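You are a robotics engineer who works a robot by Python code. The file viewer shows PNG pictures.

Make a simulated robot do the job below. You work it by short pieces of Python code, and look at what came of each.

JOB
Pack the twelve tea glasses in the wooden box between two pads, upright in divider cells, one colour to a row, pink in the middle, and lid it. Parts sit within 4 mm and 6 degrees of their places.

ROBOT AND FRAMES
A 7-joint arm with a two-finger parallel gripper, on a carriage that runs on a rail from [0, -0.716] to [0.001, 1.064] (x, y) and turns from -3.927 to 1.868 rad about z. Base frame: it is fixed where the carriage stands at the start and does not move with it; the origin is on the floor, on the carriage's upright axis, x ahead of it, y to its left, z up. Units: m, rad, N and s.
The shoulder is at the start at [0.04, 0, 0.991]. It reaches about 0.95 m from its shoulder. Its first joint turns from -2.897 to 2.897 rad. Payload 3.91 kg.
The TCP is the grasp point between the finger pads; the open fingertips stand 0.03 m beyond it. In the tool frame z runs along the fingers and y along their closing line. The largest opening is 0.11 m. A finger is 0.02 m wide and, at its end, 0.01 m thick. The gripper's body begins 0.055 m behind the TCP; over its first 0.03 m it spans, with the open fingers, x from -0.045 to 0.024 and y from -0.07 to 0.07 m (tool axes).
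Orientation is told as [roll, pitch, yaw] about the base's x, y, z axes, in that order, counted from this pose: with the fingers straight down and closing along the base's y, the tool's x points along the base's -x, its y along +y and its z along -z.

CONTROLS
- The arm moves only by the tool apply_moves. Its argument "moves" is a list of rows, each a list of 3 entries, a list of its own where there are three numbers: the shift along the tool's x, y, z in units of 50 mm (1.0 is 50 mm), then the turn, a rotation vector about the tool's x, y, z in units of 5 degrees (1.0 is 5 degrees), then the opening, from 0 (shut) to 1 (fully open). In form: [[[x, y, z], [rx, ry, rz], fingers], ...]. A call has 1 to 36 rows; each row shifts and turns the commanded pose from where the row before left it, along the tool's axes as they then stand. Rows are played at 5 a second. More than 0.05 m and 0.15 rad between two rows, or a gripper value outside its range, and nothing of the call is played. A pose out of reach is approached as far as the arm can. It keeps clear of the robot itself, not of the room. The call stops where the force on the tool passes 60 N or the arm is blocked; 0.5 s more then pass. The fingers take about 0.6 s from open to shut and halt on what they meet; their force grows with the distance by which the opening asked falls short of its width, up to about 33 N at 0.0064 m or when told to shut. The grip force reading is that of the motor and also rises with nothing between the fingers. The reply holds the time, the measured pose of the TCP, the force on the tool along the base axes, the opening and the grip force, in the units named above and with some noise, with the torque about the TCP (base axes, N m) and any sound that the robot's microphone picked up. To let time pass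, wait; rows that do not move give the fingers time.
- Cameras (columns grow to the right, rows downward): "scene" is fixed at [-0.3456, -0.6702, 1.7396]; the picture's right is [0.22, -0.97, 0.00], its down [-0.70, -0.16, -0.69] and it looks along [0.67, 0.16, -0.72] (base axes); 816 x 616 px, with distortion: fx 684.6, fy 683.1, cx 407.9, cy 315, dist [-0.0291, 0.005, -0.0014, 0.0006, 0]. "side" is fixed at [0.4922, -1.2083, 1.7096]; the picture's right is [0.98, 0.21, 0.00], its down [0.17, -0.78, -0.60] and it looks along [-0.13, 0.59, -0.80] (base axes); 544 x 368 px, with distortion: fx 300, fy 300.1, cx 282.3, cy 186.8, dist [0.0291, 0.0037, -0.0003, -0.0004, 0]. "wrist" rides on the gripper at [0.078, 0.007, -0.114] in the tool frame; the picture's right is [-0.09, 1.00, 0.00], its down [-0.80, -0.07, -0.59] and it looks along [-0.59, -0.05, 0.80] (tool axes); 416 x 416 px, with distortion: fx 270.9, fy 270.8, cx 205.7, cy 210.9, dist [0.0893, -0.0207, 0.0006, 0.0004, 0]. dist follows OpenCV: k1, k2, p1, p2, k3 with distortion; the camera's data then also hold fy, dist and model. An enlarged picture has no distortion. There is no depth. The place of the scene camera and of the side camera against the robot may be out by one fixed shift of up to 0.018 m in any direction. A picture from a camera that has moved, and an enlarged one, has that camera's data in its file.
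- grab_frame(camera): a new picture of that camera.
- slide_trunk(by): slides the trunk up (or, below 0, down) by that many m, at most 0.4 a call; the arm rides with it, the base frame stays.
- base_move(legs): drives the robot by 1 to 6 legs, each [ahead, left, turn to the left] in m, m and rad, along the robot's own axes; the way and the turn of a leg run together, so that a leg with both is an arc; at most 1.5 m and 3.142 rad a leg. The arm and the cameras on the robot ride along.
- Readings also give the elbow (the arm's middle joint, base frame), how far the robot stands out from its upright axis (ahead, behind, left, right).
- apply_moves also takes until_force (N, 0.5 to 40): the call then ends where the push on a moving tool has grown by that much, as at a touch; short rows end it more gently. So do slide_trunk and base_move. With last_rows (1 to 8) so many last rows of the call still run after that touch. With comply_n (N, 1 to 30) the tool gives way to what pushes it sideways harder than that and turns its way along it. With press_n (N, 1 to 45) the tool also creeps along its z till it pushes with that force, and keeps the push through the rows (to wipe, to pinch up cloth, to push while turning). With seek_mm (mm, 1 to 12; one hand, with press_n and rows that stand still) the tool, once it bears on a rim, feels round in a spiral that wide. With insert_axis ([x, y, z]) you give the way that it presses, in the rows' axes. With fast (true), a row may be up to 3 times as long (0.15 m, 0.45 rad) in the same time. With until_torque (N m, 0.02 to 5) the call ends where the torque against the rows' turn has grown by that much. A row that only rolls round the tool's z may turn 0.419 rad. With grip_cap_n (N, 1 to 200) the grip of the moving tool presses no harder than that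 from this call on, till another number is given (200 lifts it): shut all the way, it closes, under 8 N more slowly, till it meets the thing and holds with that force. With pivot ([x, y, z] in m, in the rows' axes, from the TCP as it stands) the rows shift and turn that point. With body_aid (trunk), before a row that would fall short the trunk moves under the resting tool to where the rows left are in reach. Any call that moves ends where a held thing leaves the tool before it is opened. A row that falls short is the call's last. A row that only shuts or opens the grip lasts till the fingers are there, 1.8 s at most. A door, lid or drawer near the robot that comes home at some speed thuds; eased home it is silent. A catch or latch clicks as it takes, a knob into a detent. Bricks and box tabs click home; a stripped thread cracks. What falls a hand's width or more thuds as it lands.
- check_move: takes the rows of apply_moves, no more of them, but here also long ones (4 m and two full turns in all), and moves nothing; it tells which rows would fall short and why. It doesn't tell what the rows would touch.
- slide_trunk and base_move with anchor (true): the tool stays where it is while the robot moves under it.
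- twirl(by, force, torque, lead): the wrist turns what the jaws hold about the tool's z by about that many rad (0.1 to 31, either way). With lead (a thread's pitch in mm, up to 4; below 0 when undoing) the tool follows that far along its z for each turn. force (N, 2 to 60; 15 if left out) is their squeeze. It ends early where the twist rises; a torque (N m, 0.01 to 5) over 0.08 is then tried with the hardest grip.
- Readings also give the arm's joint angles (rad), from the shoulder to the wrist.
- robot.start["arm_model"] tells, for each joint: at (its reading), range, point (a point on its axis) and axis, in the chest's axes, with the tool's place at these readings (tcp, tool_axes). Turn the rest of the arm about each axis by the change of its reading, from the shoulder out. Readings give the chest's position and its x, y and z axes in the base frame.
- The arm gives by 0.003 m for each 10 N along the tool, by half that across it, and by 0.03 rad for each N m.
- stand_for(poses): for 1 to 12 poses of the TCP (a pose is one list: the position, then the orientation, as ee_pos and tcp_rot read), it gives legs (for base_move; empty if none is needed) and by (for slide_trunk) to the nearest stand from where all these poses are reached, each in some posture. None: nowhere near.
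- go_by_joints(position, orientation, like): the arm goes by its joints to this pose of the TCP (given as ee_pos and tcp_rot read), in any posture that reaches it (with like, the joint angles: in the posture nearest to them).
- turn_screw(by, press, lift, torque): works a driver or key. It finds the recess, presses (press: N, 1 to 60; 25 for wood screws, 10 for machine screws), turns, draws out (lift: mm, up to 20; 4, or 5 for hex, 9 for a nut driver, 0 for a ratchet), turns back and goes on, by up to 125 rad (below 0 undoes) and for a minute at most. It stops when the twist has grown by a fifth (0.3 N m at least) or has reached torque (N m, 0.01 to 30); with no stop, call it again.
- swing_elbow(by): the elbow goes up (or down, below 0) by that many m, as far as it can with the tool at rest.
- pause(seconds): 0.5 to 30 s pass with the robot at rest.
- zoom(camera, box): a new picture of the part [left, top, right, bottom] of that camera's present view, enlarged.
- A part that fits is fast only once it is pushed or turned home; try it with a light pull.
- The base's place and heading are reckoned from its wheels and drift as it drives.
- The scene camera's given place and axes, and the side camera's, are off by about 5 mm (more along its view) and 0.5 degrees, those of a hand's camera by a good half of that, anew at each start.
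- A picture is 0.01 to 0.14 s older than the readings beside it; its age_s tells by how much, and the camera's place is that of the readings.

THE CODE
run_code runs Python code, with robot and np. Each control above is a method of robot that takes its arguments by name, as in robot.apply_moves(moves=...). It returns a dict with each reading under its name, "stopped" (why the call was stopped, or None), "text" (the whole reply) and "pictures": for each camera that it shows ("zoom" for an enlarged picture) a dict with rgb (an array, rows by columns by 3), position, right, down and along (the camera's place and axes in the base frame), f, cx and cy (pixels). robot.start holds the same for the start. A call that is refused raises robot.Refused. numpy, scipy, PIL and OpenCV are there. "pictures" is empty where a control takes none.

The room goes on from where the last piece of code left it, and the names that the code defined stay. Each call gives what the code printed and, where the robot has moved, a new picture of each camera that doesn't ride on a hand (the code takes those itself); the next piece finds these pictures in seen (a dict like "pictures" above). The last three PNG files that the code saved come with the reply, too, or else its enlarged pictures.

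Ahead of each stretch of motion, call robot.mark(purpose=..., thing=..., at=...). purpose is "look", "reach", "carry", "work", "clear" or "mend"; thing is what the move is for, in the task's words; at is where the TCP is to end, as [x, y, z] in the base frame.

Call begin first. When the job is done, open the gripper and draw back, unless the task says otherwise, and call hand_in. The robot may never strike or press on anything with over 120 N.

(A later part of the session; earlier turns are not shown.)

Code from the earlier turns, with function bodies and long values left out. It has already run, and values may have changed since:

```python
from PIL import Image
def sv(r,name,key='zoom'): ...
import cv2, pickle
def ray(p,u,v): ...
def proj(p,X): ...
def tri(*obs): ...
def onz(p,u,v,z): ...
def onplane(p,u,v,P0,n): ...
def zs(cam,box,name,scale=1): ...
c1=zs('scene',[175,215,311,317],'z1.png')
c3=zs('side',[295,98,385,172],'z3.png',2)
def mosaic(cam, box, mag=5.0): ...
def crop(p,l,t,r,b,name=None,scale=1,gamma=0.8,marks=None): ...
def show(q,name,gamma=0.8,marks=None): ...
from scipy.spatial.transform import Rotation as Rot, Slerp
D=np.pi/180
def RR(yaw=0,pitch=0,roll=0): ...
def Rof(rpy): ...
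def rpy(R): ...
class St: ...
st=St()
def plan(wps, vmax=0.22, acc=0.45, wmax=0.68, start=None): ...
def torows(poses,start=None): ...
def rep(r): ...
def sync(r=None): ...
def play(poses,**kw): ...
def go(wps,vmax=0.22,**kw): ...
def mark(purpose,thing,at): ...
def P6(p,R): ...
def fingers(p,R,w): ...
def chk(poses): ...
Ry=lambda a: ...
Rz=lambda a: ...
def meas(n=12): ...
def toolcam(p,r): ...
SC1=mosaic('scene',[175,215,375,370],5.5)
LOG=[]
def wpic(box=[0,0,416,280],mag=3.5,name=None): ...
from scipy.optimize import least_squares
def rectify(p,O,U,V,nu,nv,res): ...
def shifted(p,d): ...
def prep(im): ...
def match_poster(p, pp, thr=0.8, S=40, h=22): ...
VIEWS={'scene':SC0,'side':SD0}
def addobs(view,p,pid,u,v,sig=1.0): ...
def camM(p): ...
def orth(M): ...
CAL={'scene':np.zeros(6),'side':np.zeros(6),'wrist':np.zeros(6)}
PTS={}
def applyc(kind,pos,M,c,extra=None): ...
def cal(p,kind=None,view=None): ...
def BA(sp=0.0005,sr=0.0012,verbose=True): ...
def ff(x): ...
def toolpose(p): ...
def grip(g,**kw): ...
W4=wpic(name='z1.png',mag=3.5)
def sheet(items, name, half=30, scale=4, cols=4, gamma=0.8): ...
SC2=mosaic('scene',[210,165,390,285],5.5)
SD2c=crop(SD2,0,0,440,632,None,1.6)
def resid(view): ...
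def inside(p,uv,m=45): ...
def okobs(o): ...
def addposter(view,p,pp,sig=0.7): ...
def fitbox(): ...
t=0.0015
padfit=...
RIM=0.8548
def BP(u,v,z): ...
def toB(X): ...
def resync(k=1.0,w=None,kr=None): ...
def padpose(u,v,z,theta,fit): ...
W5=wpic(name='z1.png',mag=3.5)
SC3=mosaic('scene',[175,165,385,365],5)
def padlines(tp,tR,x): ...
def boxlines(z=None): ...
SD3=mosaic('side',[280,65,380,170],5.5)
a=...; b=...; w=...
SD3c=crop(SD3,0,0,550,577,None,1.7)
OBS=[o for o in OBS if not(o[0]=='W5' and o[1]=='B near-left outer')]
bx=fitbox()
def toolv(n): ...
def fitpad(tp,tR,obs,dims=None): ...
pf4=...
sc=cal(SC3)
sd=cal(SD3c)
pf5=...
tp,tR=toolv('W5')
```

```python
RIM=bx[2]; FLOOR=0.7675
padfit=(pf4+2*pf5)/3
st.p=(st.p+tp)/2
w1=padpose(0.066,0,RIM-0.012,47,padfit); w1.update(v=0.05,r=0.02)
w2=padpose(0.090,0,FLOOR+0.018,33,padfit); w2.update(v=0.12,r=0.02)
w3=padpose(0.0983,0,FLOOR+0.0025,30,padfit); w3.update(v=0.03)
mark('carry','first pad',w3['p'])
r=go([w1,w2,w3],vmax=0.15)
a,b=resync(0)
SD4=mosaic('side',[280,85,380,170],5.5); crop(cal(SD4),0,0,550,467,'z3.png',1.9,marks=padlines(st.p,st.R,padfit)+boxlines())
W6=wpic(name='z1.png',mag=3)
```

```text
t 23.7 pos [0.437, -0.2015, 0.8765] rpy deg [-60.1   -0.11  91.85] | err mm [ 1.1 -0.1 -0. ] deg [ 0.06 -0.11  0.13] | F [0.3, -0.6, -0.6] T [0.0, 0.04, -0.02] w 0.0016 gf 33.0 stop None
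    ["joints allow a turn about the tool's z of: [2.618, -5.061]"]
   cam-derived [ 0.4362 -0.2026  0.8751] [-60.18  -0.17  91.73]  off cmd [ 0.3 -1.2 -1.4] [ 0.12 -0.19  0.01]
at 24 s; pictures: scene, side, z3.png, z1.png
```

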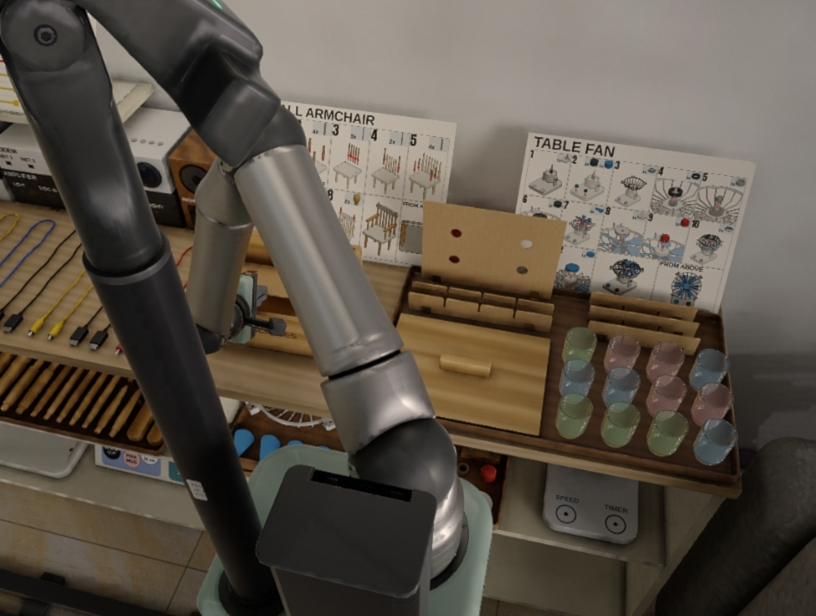

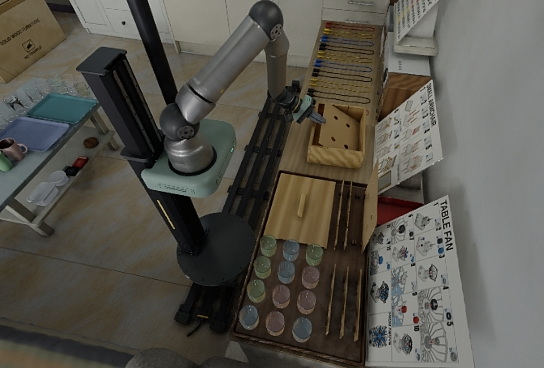

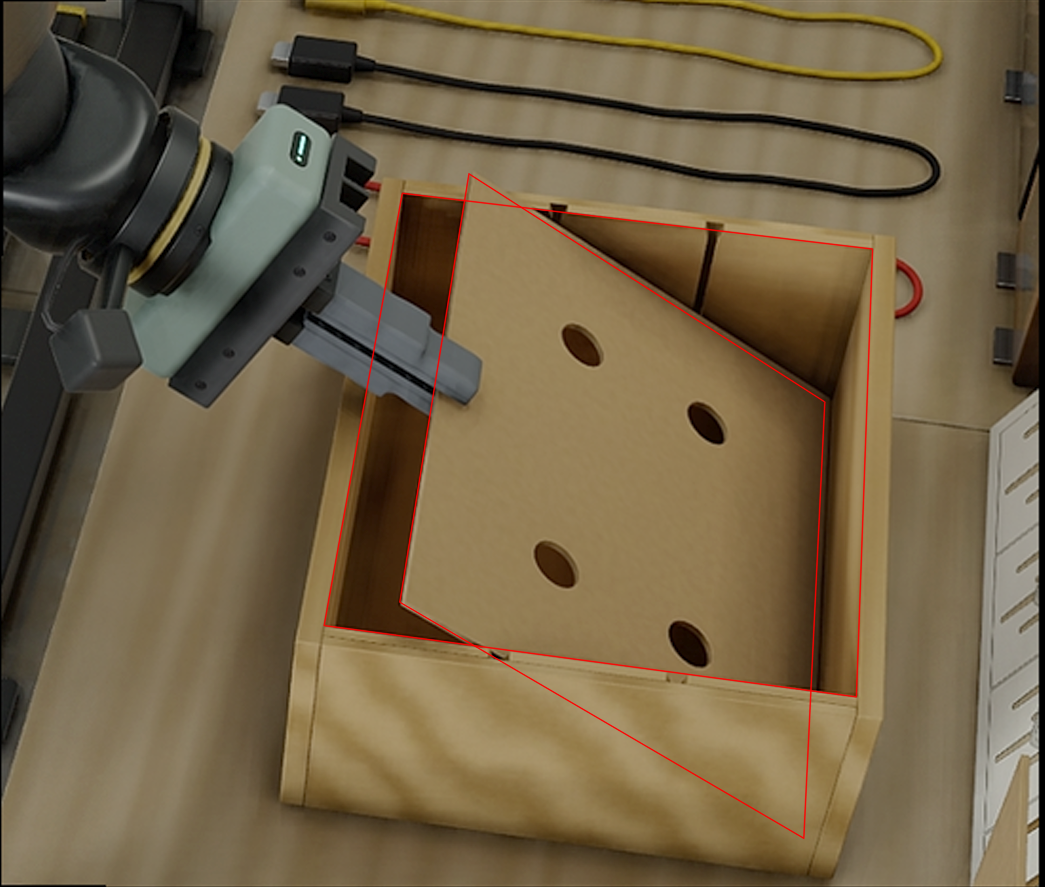

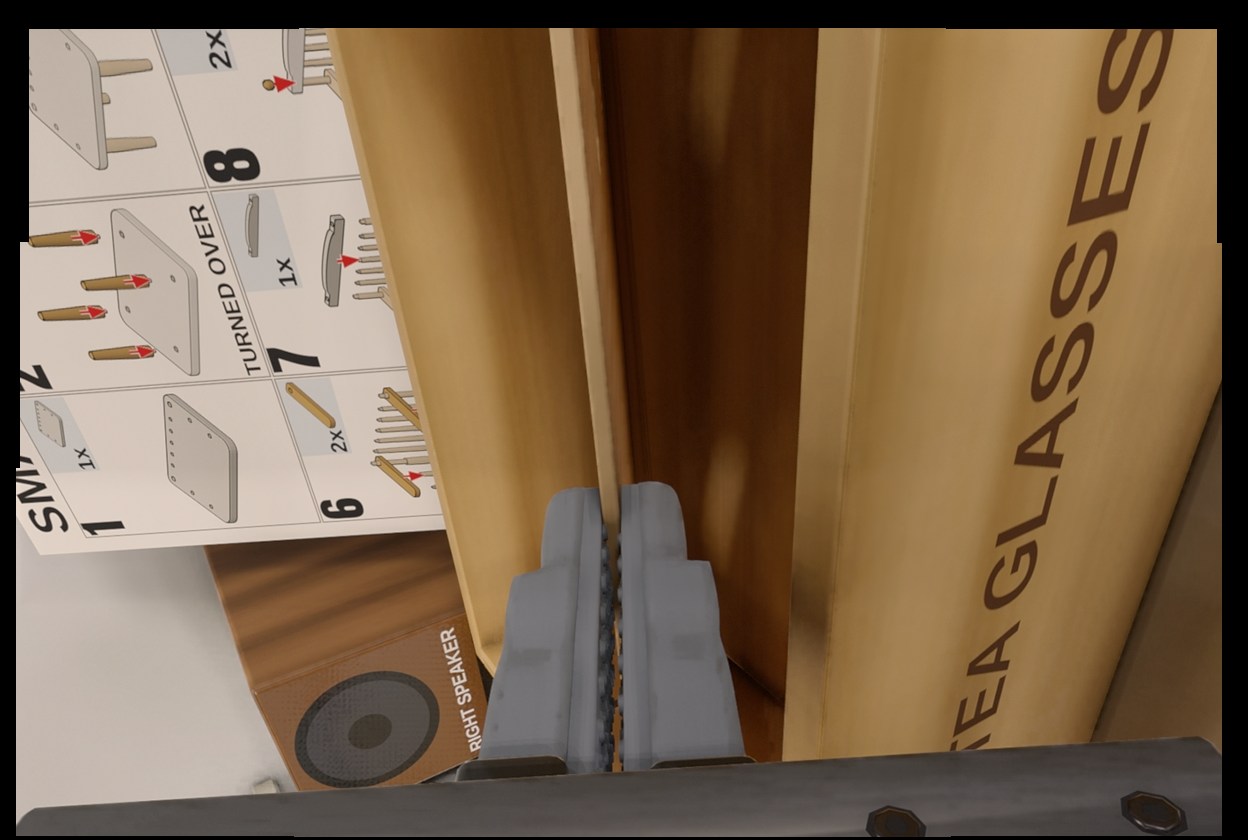

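```python
def ride(phi,theta,l,w,hinge_z,**kw):
    R=Rz(bx[3])@Ry(-(90-phi))@RR(90)
    E=BP(0.0991-0.1972*np.cos(theta*D),-0.0005,hinge_z+0.1972*np.sin(theta*D))
    return dict(p=E-R@np.array([0,-0.0008+w/2,0.029-l]),R=R,g=w,**kw)
sched=[(35,30,.012,.014),(50,29,.012,.028),(65,27,.011,.034),(77,24.3,.008,.036),(82,22.8,.006,.036)]
wps=[ride(*s,FLOOR,r=0.01,v=v) for s,v in zip(sched,(0.06,0.12,0.12,0.08,0.04))]
for w in wps: print(toB(w['p']))
print(toB(st.p))
last=wps[-1]
wps+=[dict(p=last['p']+[0.0,0,0.015],v=0.04,r=0.005),dict(p=BP(-0.06,-0.04,0.96),R=RR(90+bx[3]),g=0.022)]
mark('carry','first pad',last['p'])
r=go(wps,vmax=0.2)
a,b=resync(0)
W7=wpic(name='z1.png',mag=3.5)
SD5=mosaic('side',[280,85,380,170],5.5); crop(cal(SD5),0,0,550,467,'z3.png',1.9,marks=boxlines())
```

```text
[-0.082  -0.0005  0.8809]
[-0.0742 -0.0005  0.8846]
[-0.0695 -0.0005  0.8802]
[-0.0686 -0.0005  0.873 ]
[-0.0689 -0.0005  0.8691]
[-0.0878 -0.0008  0.8765]
t 29.8 pos [0.4652, -0.2404, 0.9611] rpy deg [ 0.11  0.06 91.67] | err mm [ 0.4 -0.6  1.1] deg [-0.06  0.11  0.07] | F [1.3, -0.1, 0.5] T [0.02, -0.03, 0.0] w 0.0219 gf 0.1 stop None
    ["joints allow a turn about the tool's z of: [4.712, -2.793]"]
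   cam-derived [ 0.4649 -0.2409  0.9607] [ 0.02  0.17 91.66]  off cmd [ 0.2 -1.1  0.7] [-0.17  0.02  0.06]
at 30 s; pictures: scene, side, z1.png, z3.png
```

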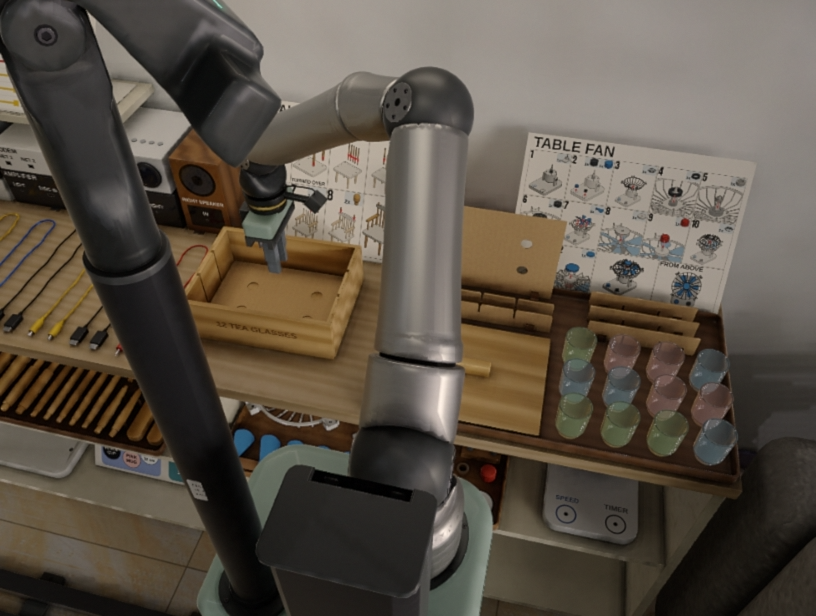

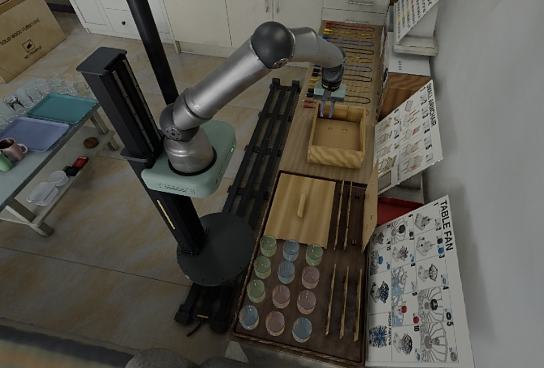

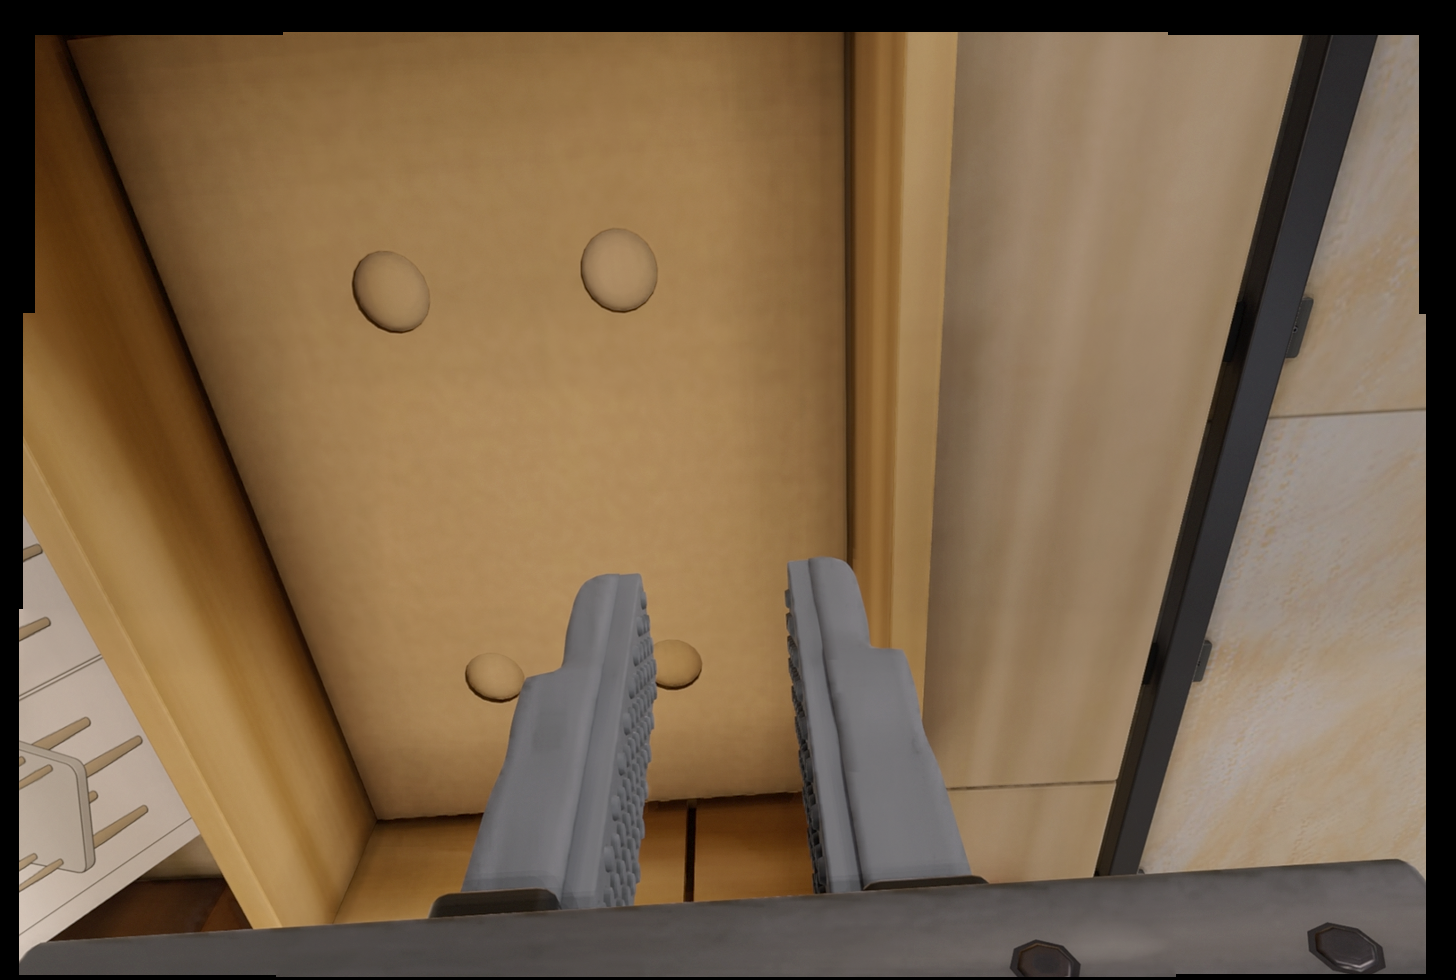

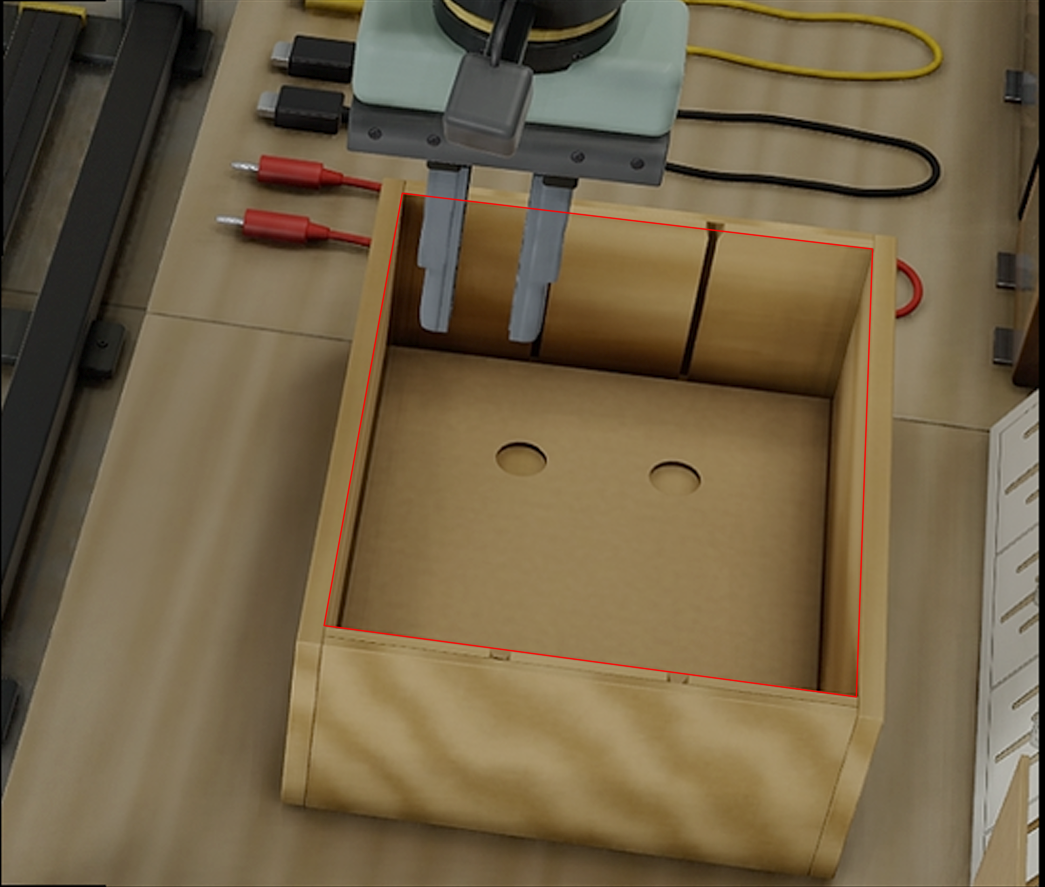

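```python
VIEWS['W6']=W6; print(addposter('W6',W6,cal(W6)))
BA(sp=0.001,sr=0.0015)
bx=fitbox(); RIM=bx[2]
for k in ('pad2 TL','pad2 TR','L1 TL','L2 TL','L1 BR','S1 TL','S2 TL','S3 TL','S1 TR','S2 TR','S3 TR','lid far-left','G_a1'): print(k,PTS[k])
def rectB(p,O,U,V,nu,nv,res):
    im=rectify(p,O,U,V,nu,nv,res).astype(float); lo,hi=np.percentile(im,0.5),np.percentile(im,99.8); return np.ascontiguousarray(np.clip((im-lo)/(hi-lo+1)*235+10,0,255).astype(np.uint8))
ub=Rz(bx[3])@[1,0,0]; vb=Rz(bx[3])@[0,1,0]
rows_=[]
for p,sv_ in ((cal(W4,view='W4'),-1),(cal(SC1),-1),(cal(c3,'side'),-1),(cal(W4,view='W4'),1),(cal(W5,view='W5'),1),(cal(SC1),1),(cal(c3,'side'),1)):
    im=rectB(p,BP(-0.055,sv_*0.1337+0.007+ (0.003 if sv_>0 else -0.003),RIM),ub,-vb,1100,140,0.0001)
    for u in (-0.0335,0.0335): cv2.line(im,(int((u+0.055)*1e4),0),(int((u+0.055)*1e4),12),(255,0,0),1); cv2.line(im,(int((u+0.055)*1e4),128),(int((u+0.055)*1e4),139),(255,0,0),1)
    im[-1]=0; rows_.append(im)
Image.fromarray(np.vstack(rows_)).save('z1.png')
tp,tR=st.p,st.R
q=crop(cal(SD5),0,0,550,467,None,1.9)
for uv in ((349,140),(661,180),(353,90),(675,120)):
    X=onplane(q,*uv,tp+tR@[0.022,0,0],tR[:,0]); print(tR.T@(X-tp))
```

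```text
36
scene [ 4.1 13.7 -7.6] [-0.35  0.08  0.19] +- [2.9 2.5 3.2] [0.1  0.15 0.12]
side [ 1.4 10.6 -4.4] [ 0.22 -0.16  0.03] +- [2.9 3.2 2.4] [0.1  0.16 0.12]
wrist [-0.3 -1.9  2.7] [-0.15  0.06 -0.06] +- [1.5 1.8 1.7] [0.11 0.12 0.14]
W1 [ 0.2 -0.   0.2] [ 0.    0.01 -0.02] +- [0.9 0.9 0.9] [0.07 0.08 0.06]
W2 [-0.6 -0.6 -0.2] [-0.03  0.03  0.02] +- [0.7 0.7 0.7] [0.08 0.08 0.08]
W3 [ 0.1 -0.1  0.1] [-0.   -0.01  0.  ] +- [0.7 0.7 0.8] [0.08 0.08 0.08]
W4 [-0.3 -0.2 -0.4] [-0.01  0.02  0.02] +- [0.7 0.6 0.7] [0.06 0.07 0.06]
W5 [0.5 0.3 0.4] [ 0.08 -0.04 -0.03] +- [0.6 0.7 0.7] [0.06 0.07 0.07]
W6 [0.  0.5 0.1] [-0.04 -0.01  0.04] +- [0.8 0.7 0.9] [0.07 0.08 0.07]
scene 254 median err 0.09; side 263 median err 0.1; W1 30 median err 0.14; W2 5 median err 0.05; W3 4 median err 0.12; W4 64 median err 0.08; W5 50 median err 0.11; W6 36 median err 0.08; [('W1', 'lid far-right', 4.1)]
[ 0.5238 -0.198   0.8521  1.6351  0.11    0.1433  0.1005  0.1337] [-0.1  0.2  0.1  0.2 -0.1 -0.4 -0.   0.2  0.4  0.  -0.2  0.6  0.   0.2 -0.1  0.1  0.1 -0.7 -0.2 -0.3  0.1]
pad2 TL [ 0.6652 -0.4557  0.9618]
pad2 TR [ 0.666  -0.7183  0.9612]
L1 TL [ 0.5743 -0.4511  0.8092]
L2 TL [ 0.6054 -0.4511  0.809 ]
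L1 BR [ 0.5742 -0.7251  0.7653]
S1 TL [ 0.5797 -0.7926  0.8093]
S2 TL [ 0.6194 -0.7928  0.8098]
S3 TL [ 0.6595 -0.7928  0.8095]
S1 TR [ 0.5801 -0.992   0.8081]
S2 TR [ 0.6196 -0.9918  0.8086]
S3 TR [ 0.659  -0.9918  0.8095]
lid far-left [ 0.548  -0.4396  0.7759]
G_a1 [ 0.3593 -0.777   0.8318]
[ 0.022   0.0538 -0.0593]
[ 0.022  -0.0563 -0.0579]
[ 0.022   0.0542 -0.08  ]
[ 0.022  -0.0569 -0.0829]
at 30 s; pictures: z1.png
```

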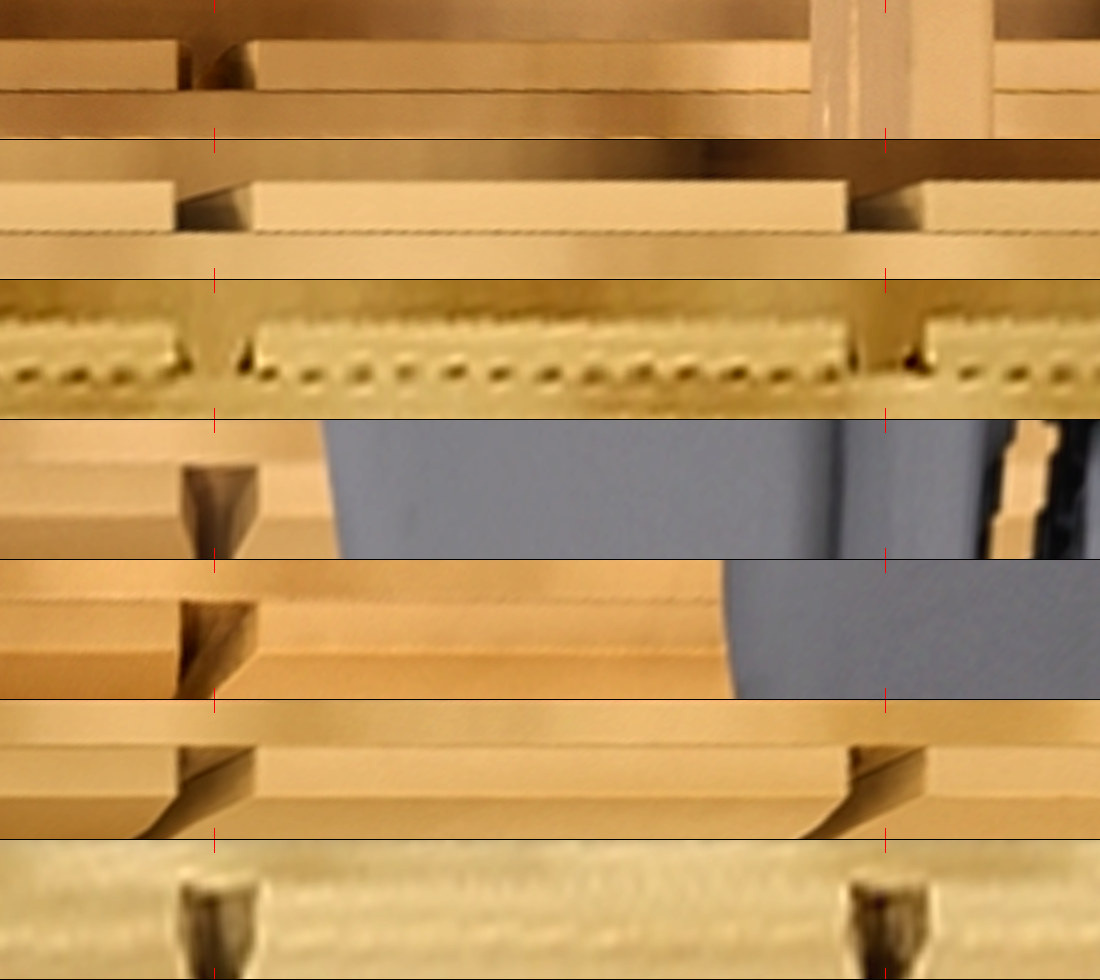

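```python
resync(0.5)
mark('reach','long divider',[0.5745,-0.588,0.86])
r=go([dict(p=[0.565,-0.56,0.92],R=RR(90.1),g=0.018,r=0.06),dict(p=[0.5745,-0.588,0.86])])
a,b=resync(0)
W8=wpic(name='z1.png',mag=4)
```

```text
cam-derived [ 0.4649 -0.2409  0.9607] [ 0.02  0.17 91.66]  off cmd [ 0.2 -1.1  0.7] [-0.17  0.02  0.06]
t 32.7 pos [0.577, -0.5879, 0.8604] rpy deg [ 0.11 -0.17 90.36] | err mm [2.5 0.1 0.4] deg [0.17 0.12 0.26] | F [-0.2, 0.6, -0.6] T [-0.01, 0.02, -0.03] w 0.0189 gf 0.0 stop None
    ["joints allow a turn about the tool's z of: [5.411, -2.269]"]
   cam-derived [ 0.5755 -0.5892  0.86  ] [-0.01 -0.14 90.31]  off cmd [ 1.  -1.2 -0. ] [ 0.14 -0.01  0.21]
at 33 s; pictures: scene, side, z1.png
```

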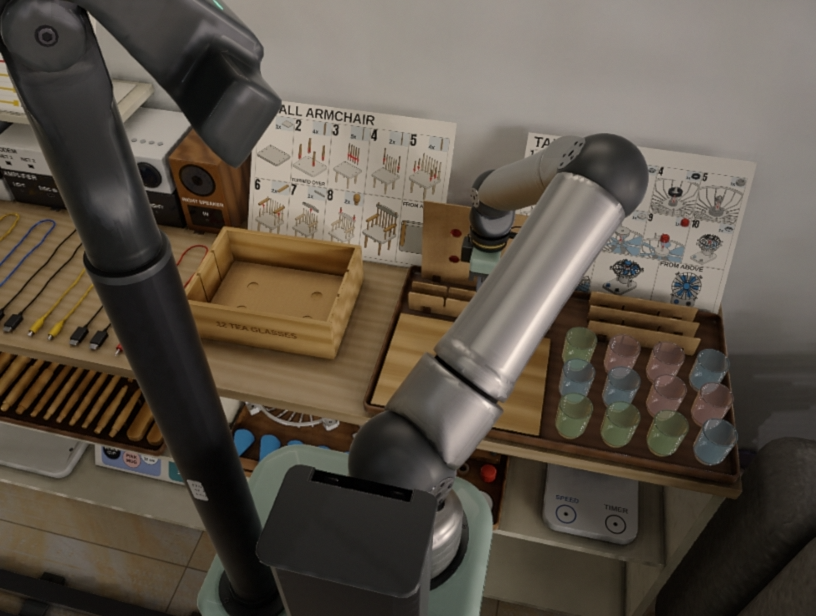

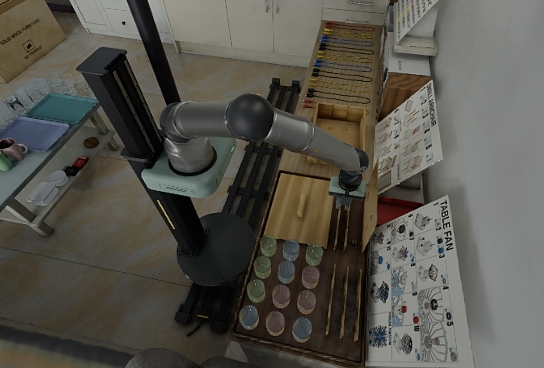

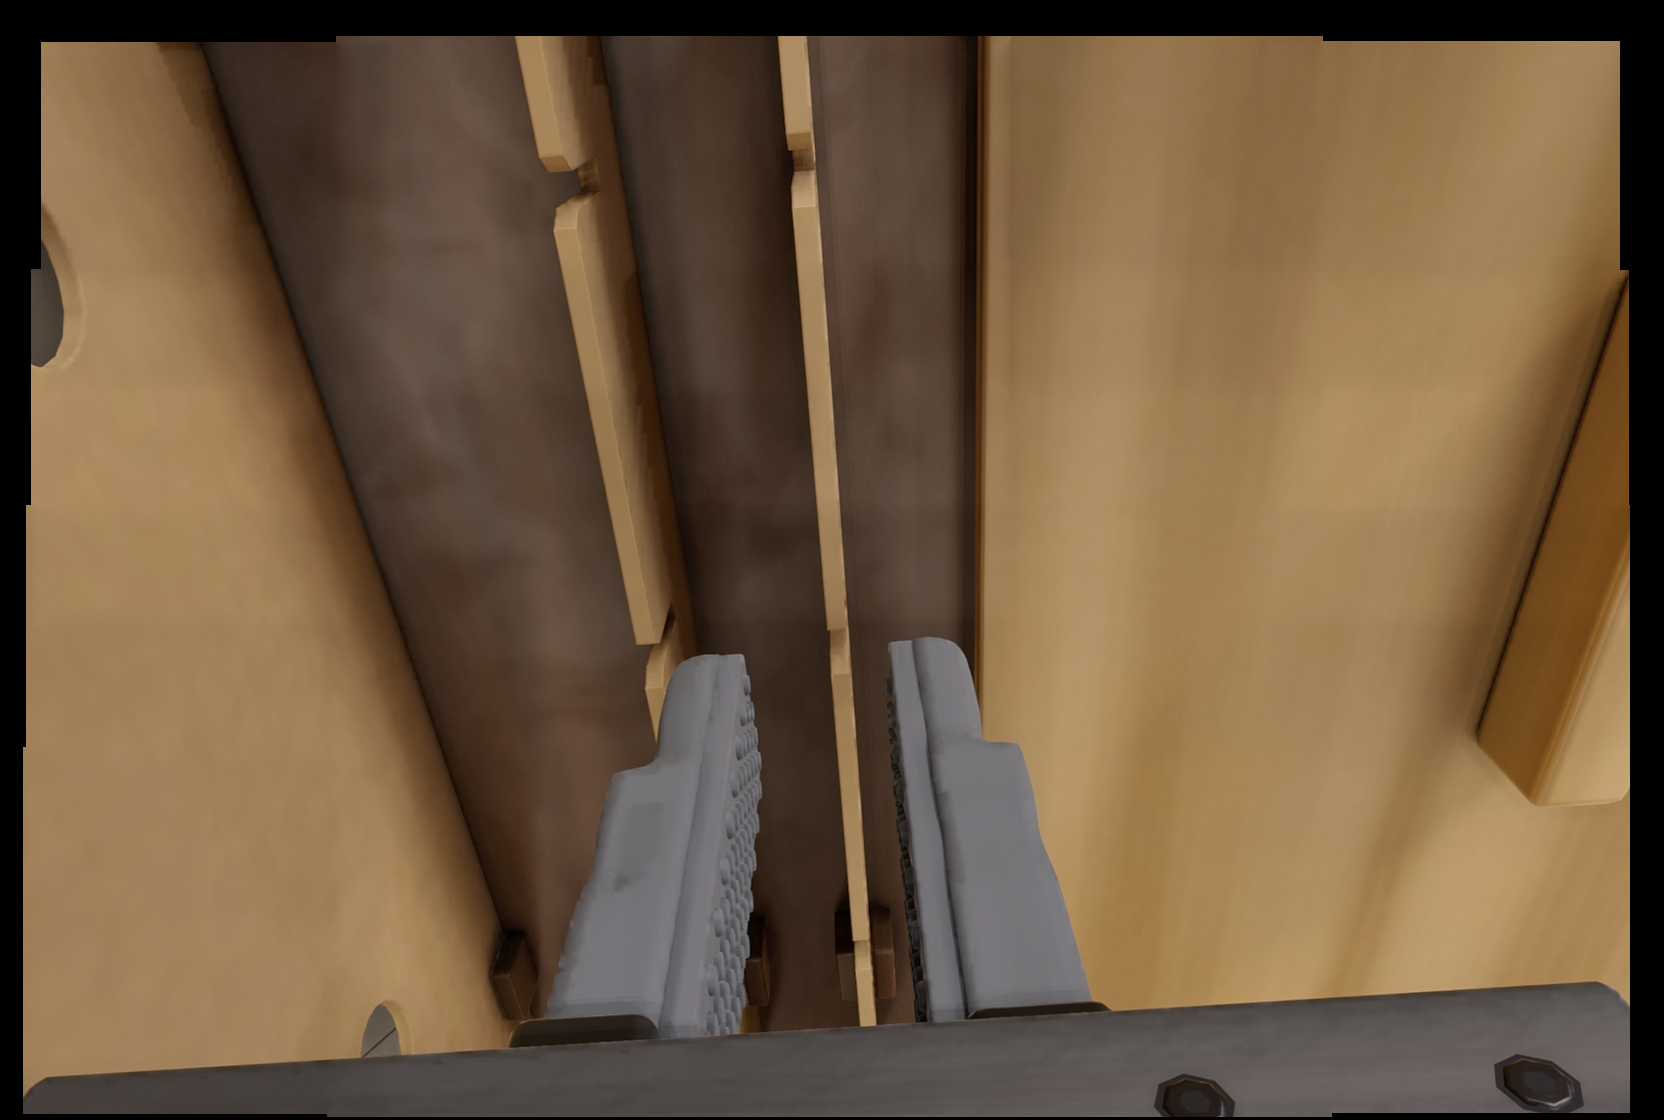

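```python
c=cal(W8)
for z in (0.808,0.8095,0.811):
    print(z,[onz(c,*uv,z)[:2] for uv in ((798,134),(805,207),(836,629),(841,673),(861,940))])
print([onz(c,*uv,0.8095)[:2] for uv in ((552,156),(566,229),(648,643),(655,686))])
print('thick',onz(c,778,40,.8095)-onz(c,805,40,.8095))
print('pad2 foot',onz(c,203,45,.765),onz(c,500,925,.765))
print('clip gap',onz(c,858,930,0.78),onz(c,872,930,0.78))
h1=zs('wrist',[180,215,250,270],'z1.png',2)
SD6=mosaic('side',[320,165,400,255],5.5); q=crop(cal(SD6),0,0,440,495,'z2.png',2)
```

```text
0.808 [array([ 0.5743, -0.6581]), array([ 0.5741, -0.6502]), array([ 0.5745, -0.591 ]), array([ 0.5743, -0.583 ]), array([ 0.5745, -0.5237])]
0.8095 [array([ 0.5742, -0.6582]), array([ 0.5741, -0.6504]), array([ 0.5745, -0.5917]), array([ 0.5742, -0.5838]), array([ 0.5745, -0.525 ])]
0.811 [array([ 0.5742, -0.6583]), array([ 0.574 , -0.6506]), array([ 0.5744, -0.5925]), array([ 0.5742, -0.5846]), array([ 0.5744, -0.5264])]
[array([ 0.6049, -0.6584]), array([ 0.605 , -0.6504]), array([ 0.6048, -0.5918]), array([ 0.605, -0.584])]
thick [ 0.0032 -0.0003  0.    ]
pad2 foot [ 0.6638 -0.674   0.765 ] [ 0.6647 -0.4975  0.765 ]
clip gap [ 0.5757 -0.5017  0.78  ] [ 0.5725 -0.5014  0.78  ]
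at 33 s; pictures: z1.png, z2.png
```

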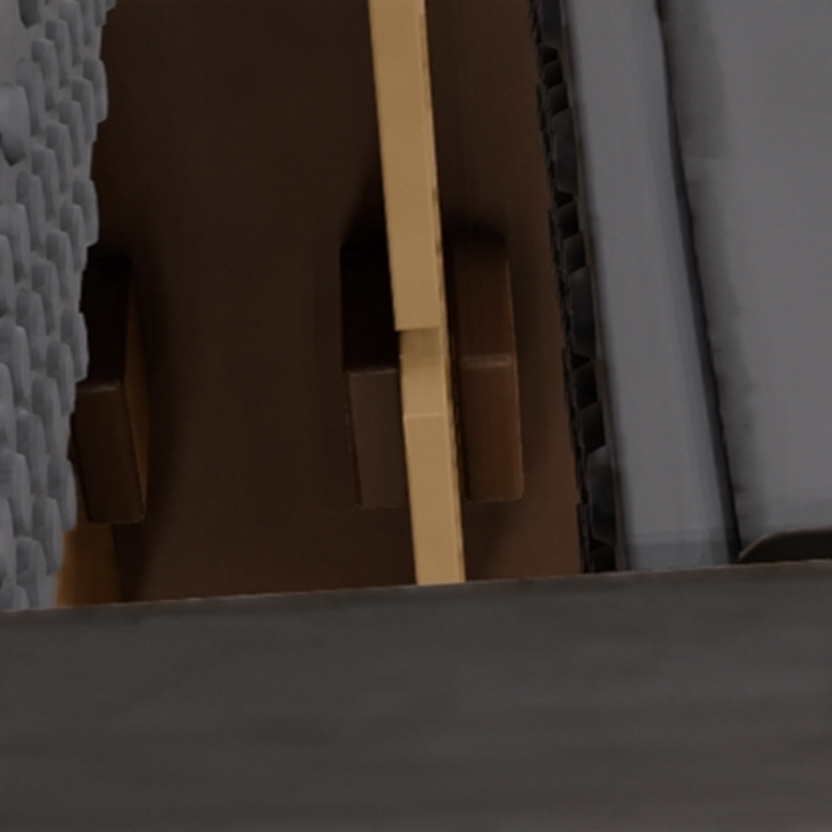

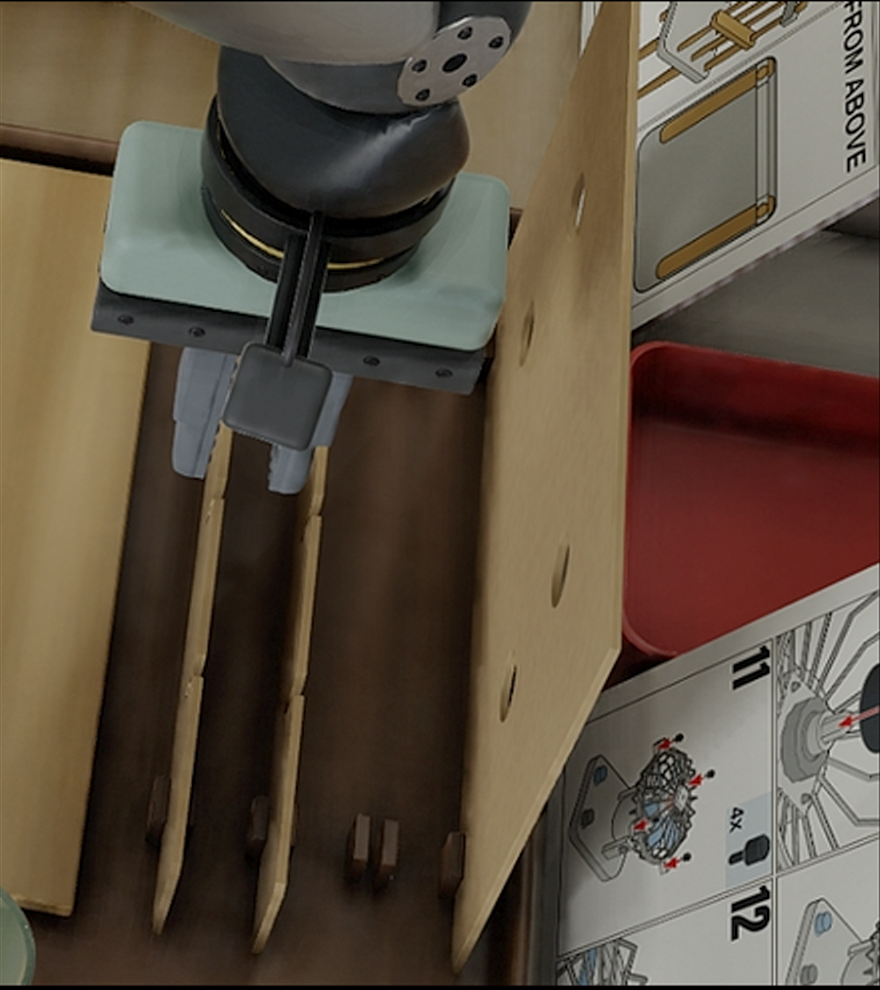

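```python
resync(1.0)
mark('reach','long divider',[0.5735,-0.5876,0.821])
r=go([dict(p=[0.5735,-0.5876,0.842],R=RR(89.9),r=0.008),dict(p=[0.5735,-0.5876,0.821],v=0.06,g=0.014)])
r=grip(0)
a,b=resync(0)
h1=zs('wrist',[150,0,270,120],'z1.png',2)
c=cal(h1,'wrist')
```

```text
cam-derived [ 0.5755 -0.5892  0.86  ] [-0.01 -0.14 90.31]  off cmd [ 1.  -1.2 -0. ] [ 0.14 -0.01  0.21]
t 33.9 pos [0.5745, -0.586, 0.8205] rpy deg [-0.06  0.34 89.95] | err mm [ 1.   1.6 -0.5] deg [-0.34 -0.06  0.05] | F [-0.1, -0.5, -0.5] T [0.0, 0.02, -0.02] w 0.0137 gf 0.0 stop None
    ["joints allow a turn about the tool's z of: [5.411, -2.269]"]
t 34.5 pos [0.5745, -0.586, 0.8206] rpy deg [ 0.06  0.34 89.95] | err mm [ 1.   1.6 -0.4] deg [-0.34  0.06  0.05] | F [0.6, 0.7, -0.3] T [0.03, 0.03, 0.0] w 0.0021 gf 32.6 stop None
    ['mean force: [-0.41, 0.35, 0.26]', "joints allow a turn about the tool's z of: [5.411, -2.269]"]
   cam-derived [ 0.5729 -0.5863  0.8213] [-0.04  0.4  90.02]  off cmd [-0.6  1.3  0.3] [-0.4  -0.04  0.12]
at 35 s; pictures: scene, side, z1.png
```

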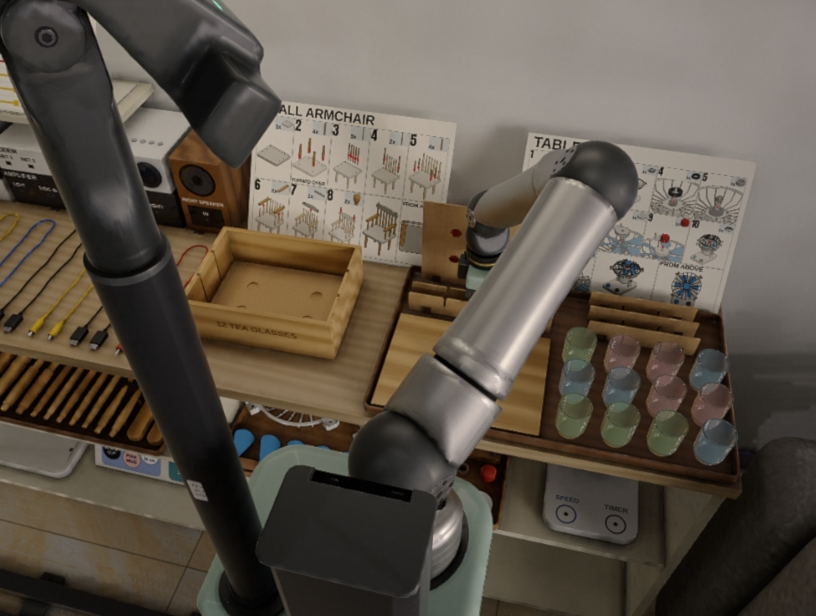

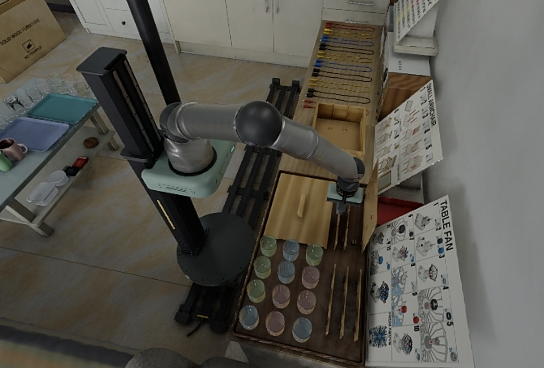

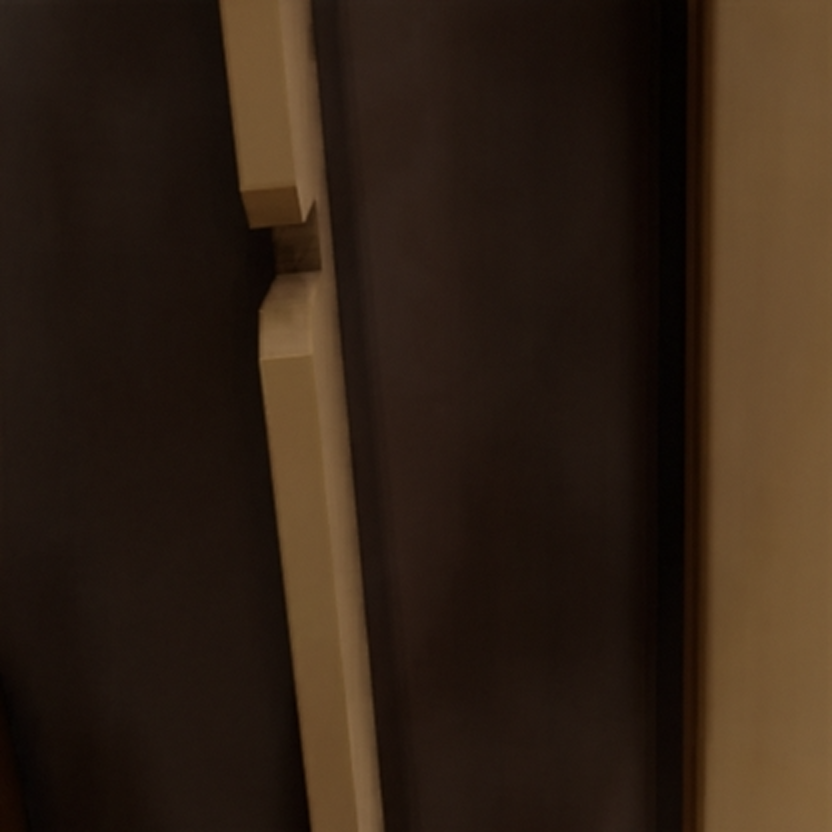

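```python
m1,m2=onz(c,268,188,0.809),onz(c,287,356,0.809); print(m1,m2,(m1+m2)/2+[0,0.067,0])
Xd=np.array([a[0]+0.0008,((m1+m2)/2)[1]+0.0668,0.809])
held=dict(p=b.T@(Xd-a),R=Rot.from_euler('y',0).as_matrix()); rv=Rot.from_matrix(b.T@RR(89.9)).as_rotvec(); held['R']=Rot.from_rotvec([0,rv[1],0]).as_matrix(); print(held['p'],rv/D)
def toolfor(X,Robj,h):
    R=Robj@h['R'].T; return dict(p=np.array(X)-R@h['p'],R=R)
resync(0.5)
HL=0.045
w=toolfor(BP(-0.0333,0,RIM+0.006+HL),RR(90+bx[3]),held); print(w['p'])
mark('carry','long divider',w['p'])
r=go([dict(p=st.p+[0,0,0.02],v=0.06,r=0.005),dict(p=[0.565,-0.585,0.935],r=0.04),dict(p=w['p']+[0,-0.01,0.018],R=w['R'],r=0.015),dict(v=0.05,**w)])
a,b=resync(0)
W9=wpic(name='z1.png',mag=3.5)
def divlines(tp,tR,h,L=0.1375,H=0.045):
    Rp=tR@h['R']; c=tp+tR@h['p']
    return [np.array([c+Rp@[i*L,s*0.0015,j*H] for i,j in ((1,1),(1,0),(-1,0),(-1,1),(1,1))]) for s in (1,)]
SC4=mosaic('scene',[175,215,375,370],5.5); show(cal(SC4),'z2.png',marks=divlines(a,b,held))
SD7=mosaic('side',[295,85,380,170],5.5); crop(cal(SD7),0,0,467,467,'z3.png',2,marks=divlines(a,b,held))
```

```text
[ 0.5746 -0.6574  0.809 ] [ 0.5745 -0.6495  0.809 ] [ 0.5745 -0.5864  0.809 ]
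[ 0.0003 -0.0008  0.0123] [-0.0428 -0.4007  0.122 ]
   cam-derived [ 0.5729 -0.5863  0.8213] [-0.04  0.4  90.02]  off cmd [-0.6  1.3  0.3] [-0.4  -0.04  0.12]
[ 0.4897 -0.1987  0.9154]
t 38.3 pos [0.4915, -0.1984, 0.9152] rpy deg [ 0.17  0.29 91.44] | err mm [ 1.8  0.3 -0.2] deg [ 0.11  0.17 -0.19] | F [-0.3, 0.4, -0.4] T [-0.03, 0.01, 0.03] w 0.0021 gf 32.8 stop None
    ["joints allow a turn about the tool's z of: [4.538, -2.793]"]
   cam-derived [ 0.4909 -0.1988  0.9165] [ 0.05  0.39 91.44]  off cmd [ 1.2 -0.1  1.1] [ 0.01  0.05 -0.2 ]
at 38 s; pictures: scene, side, z1.png, z2.png, z3.png
```

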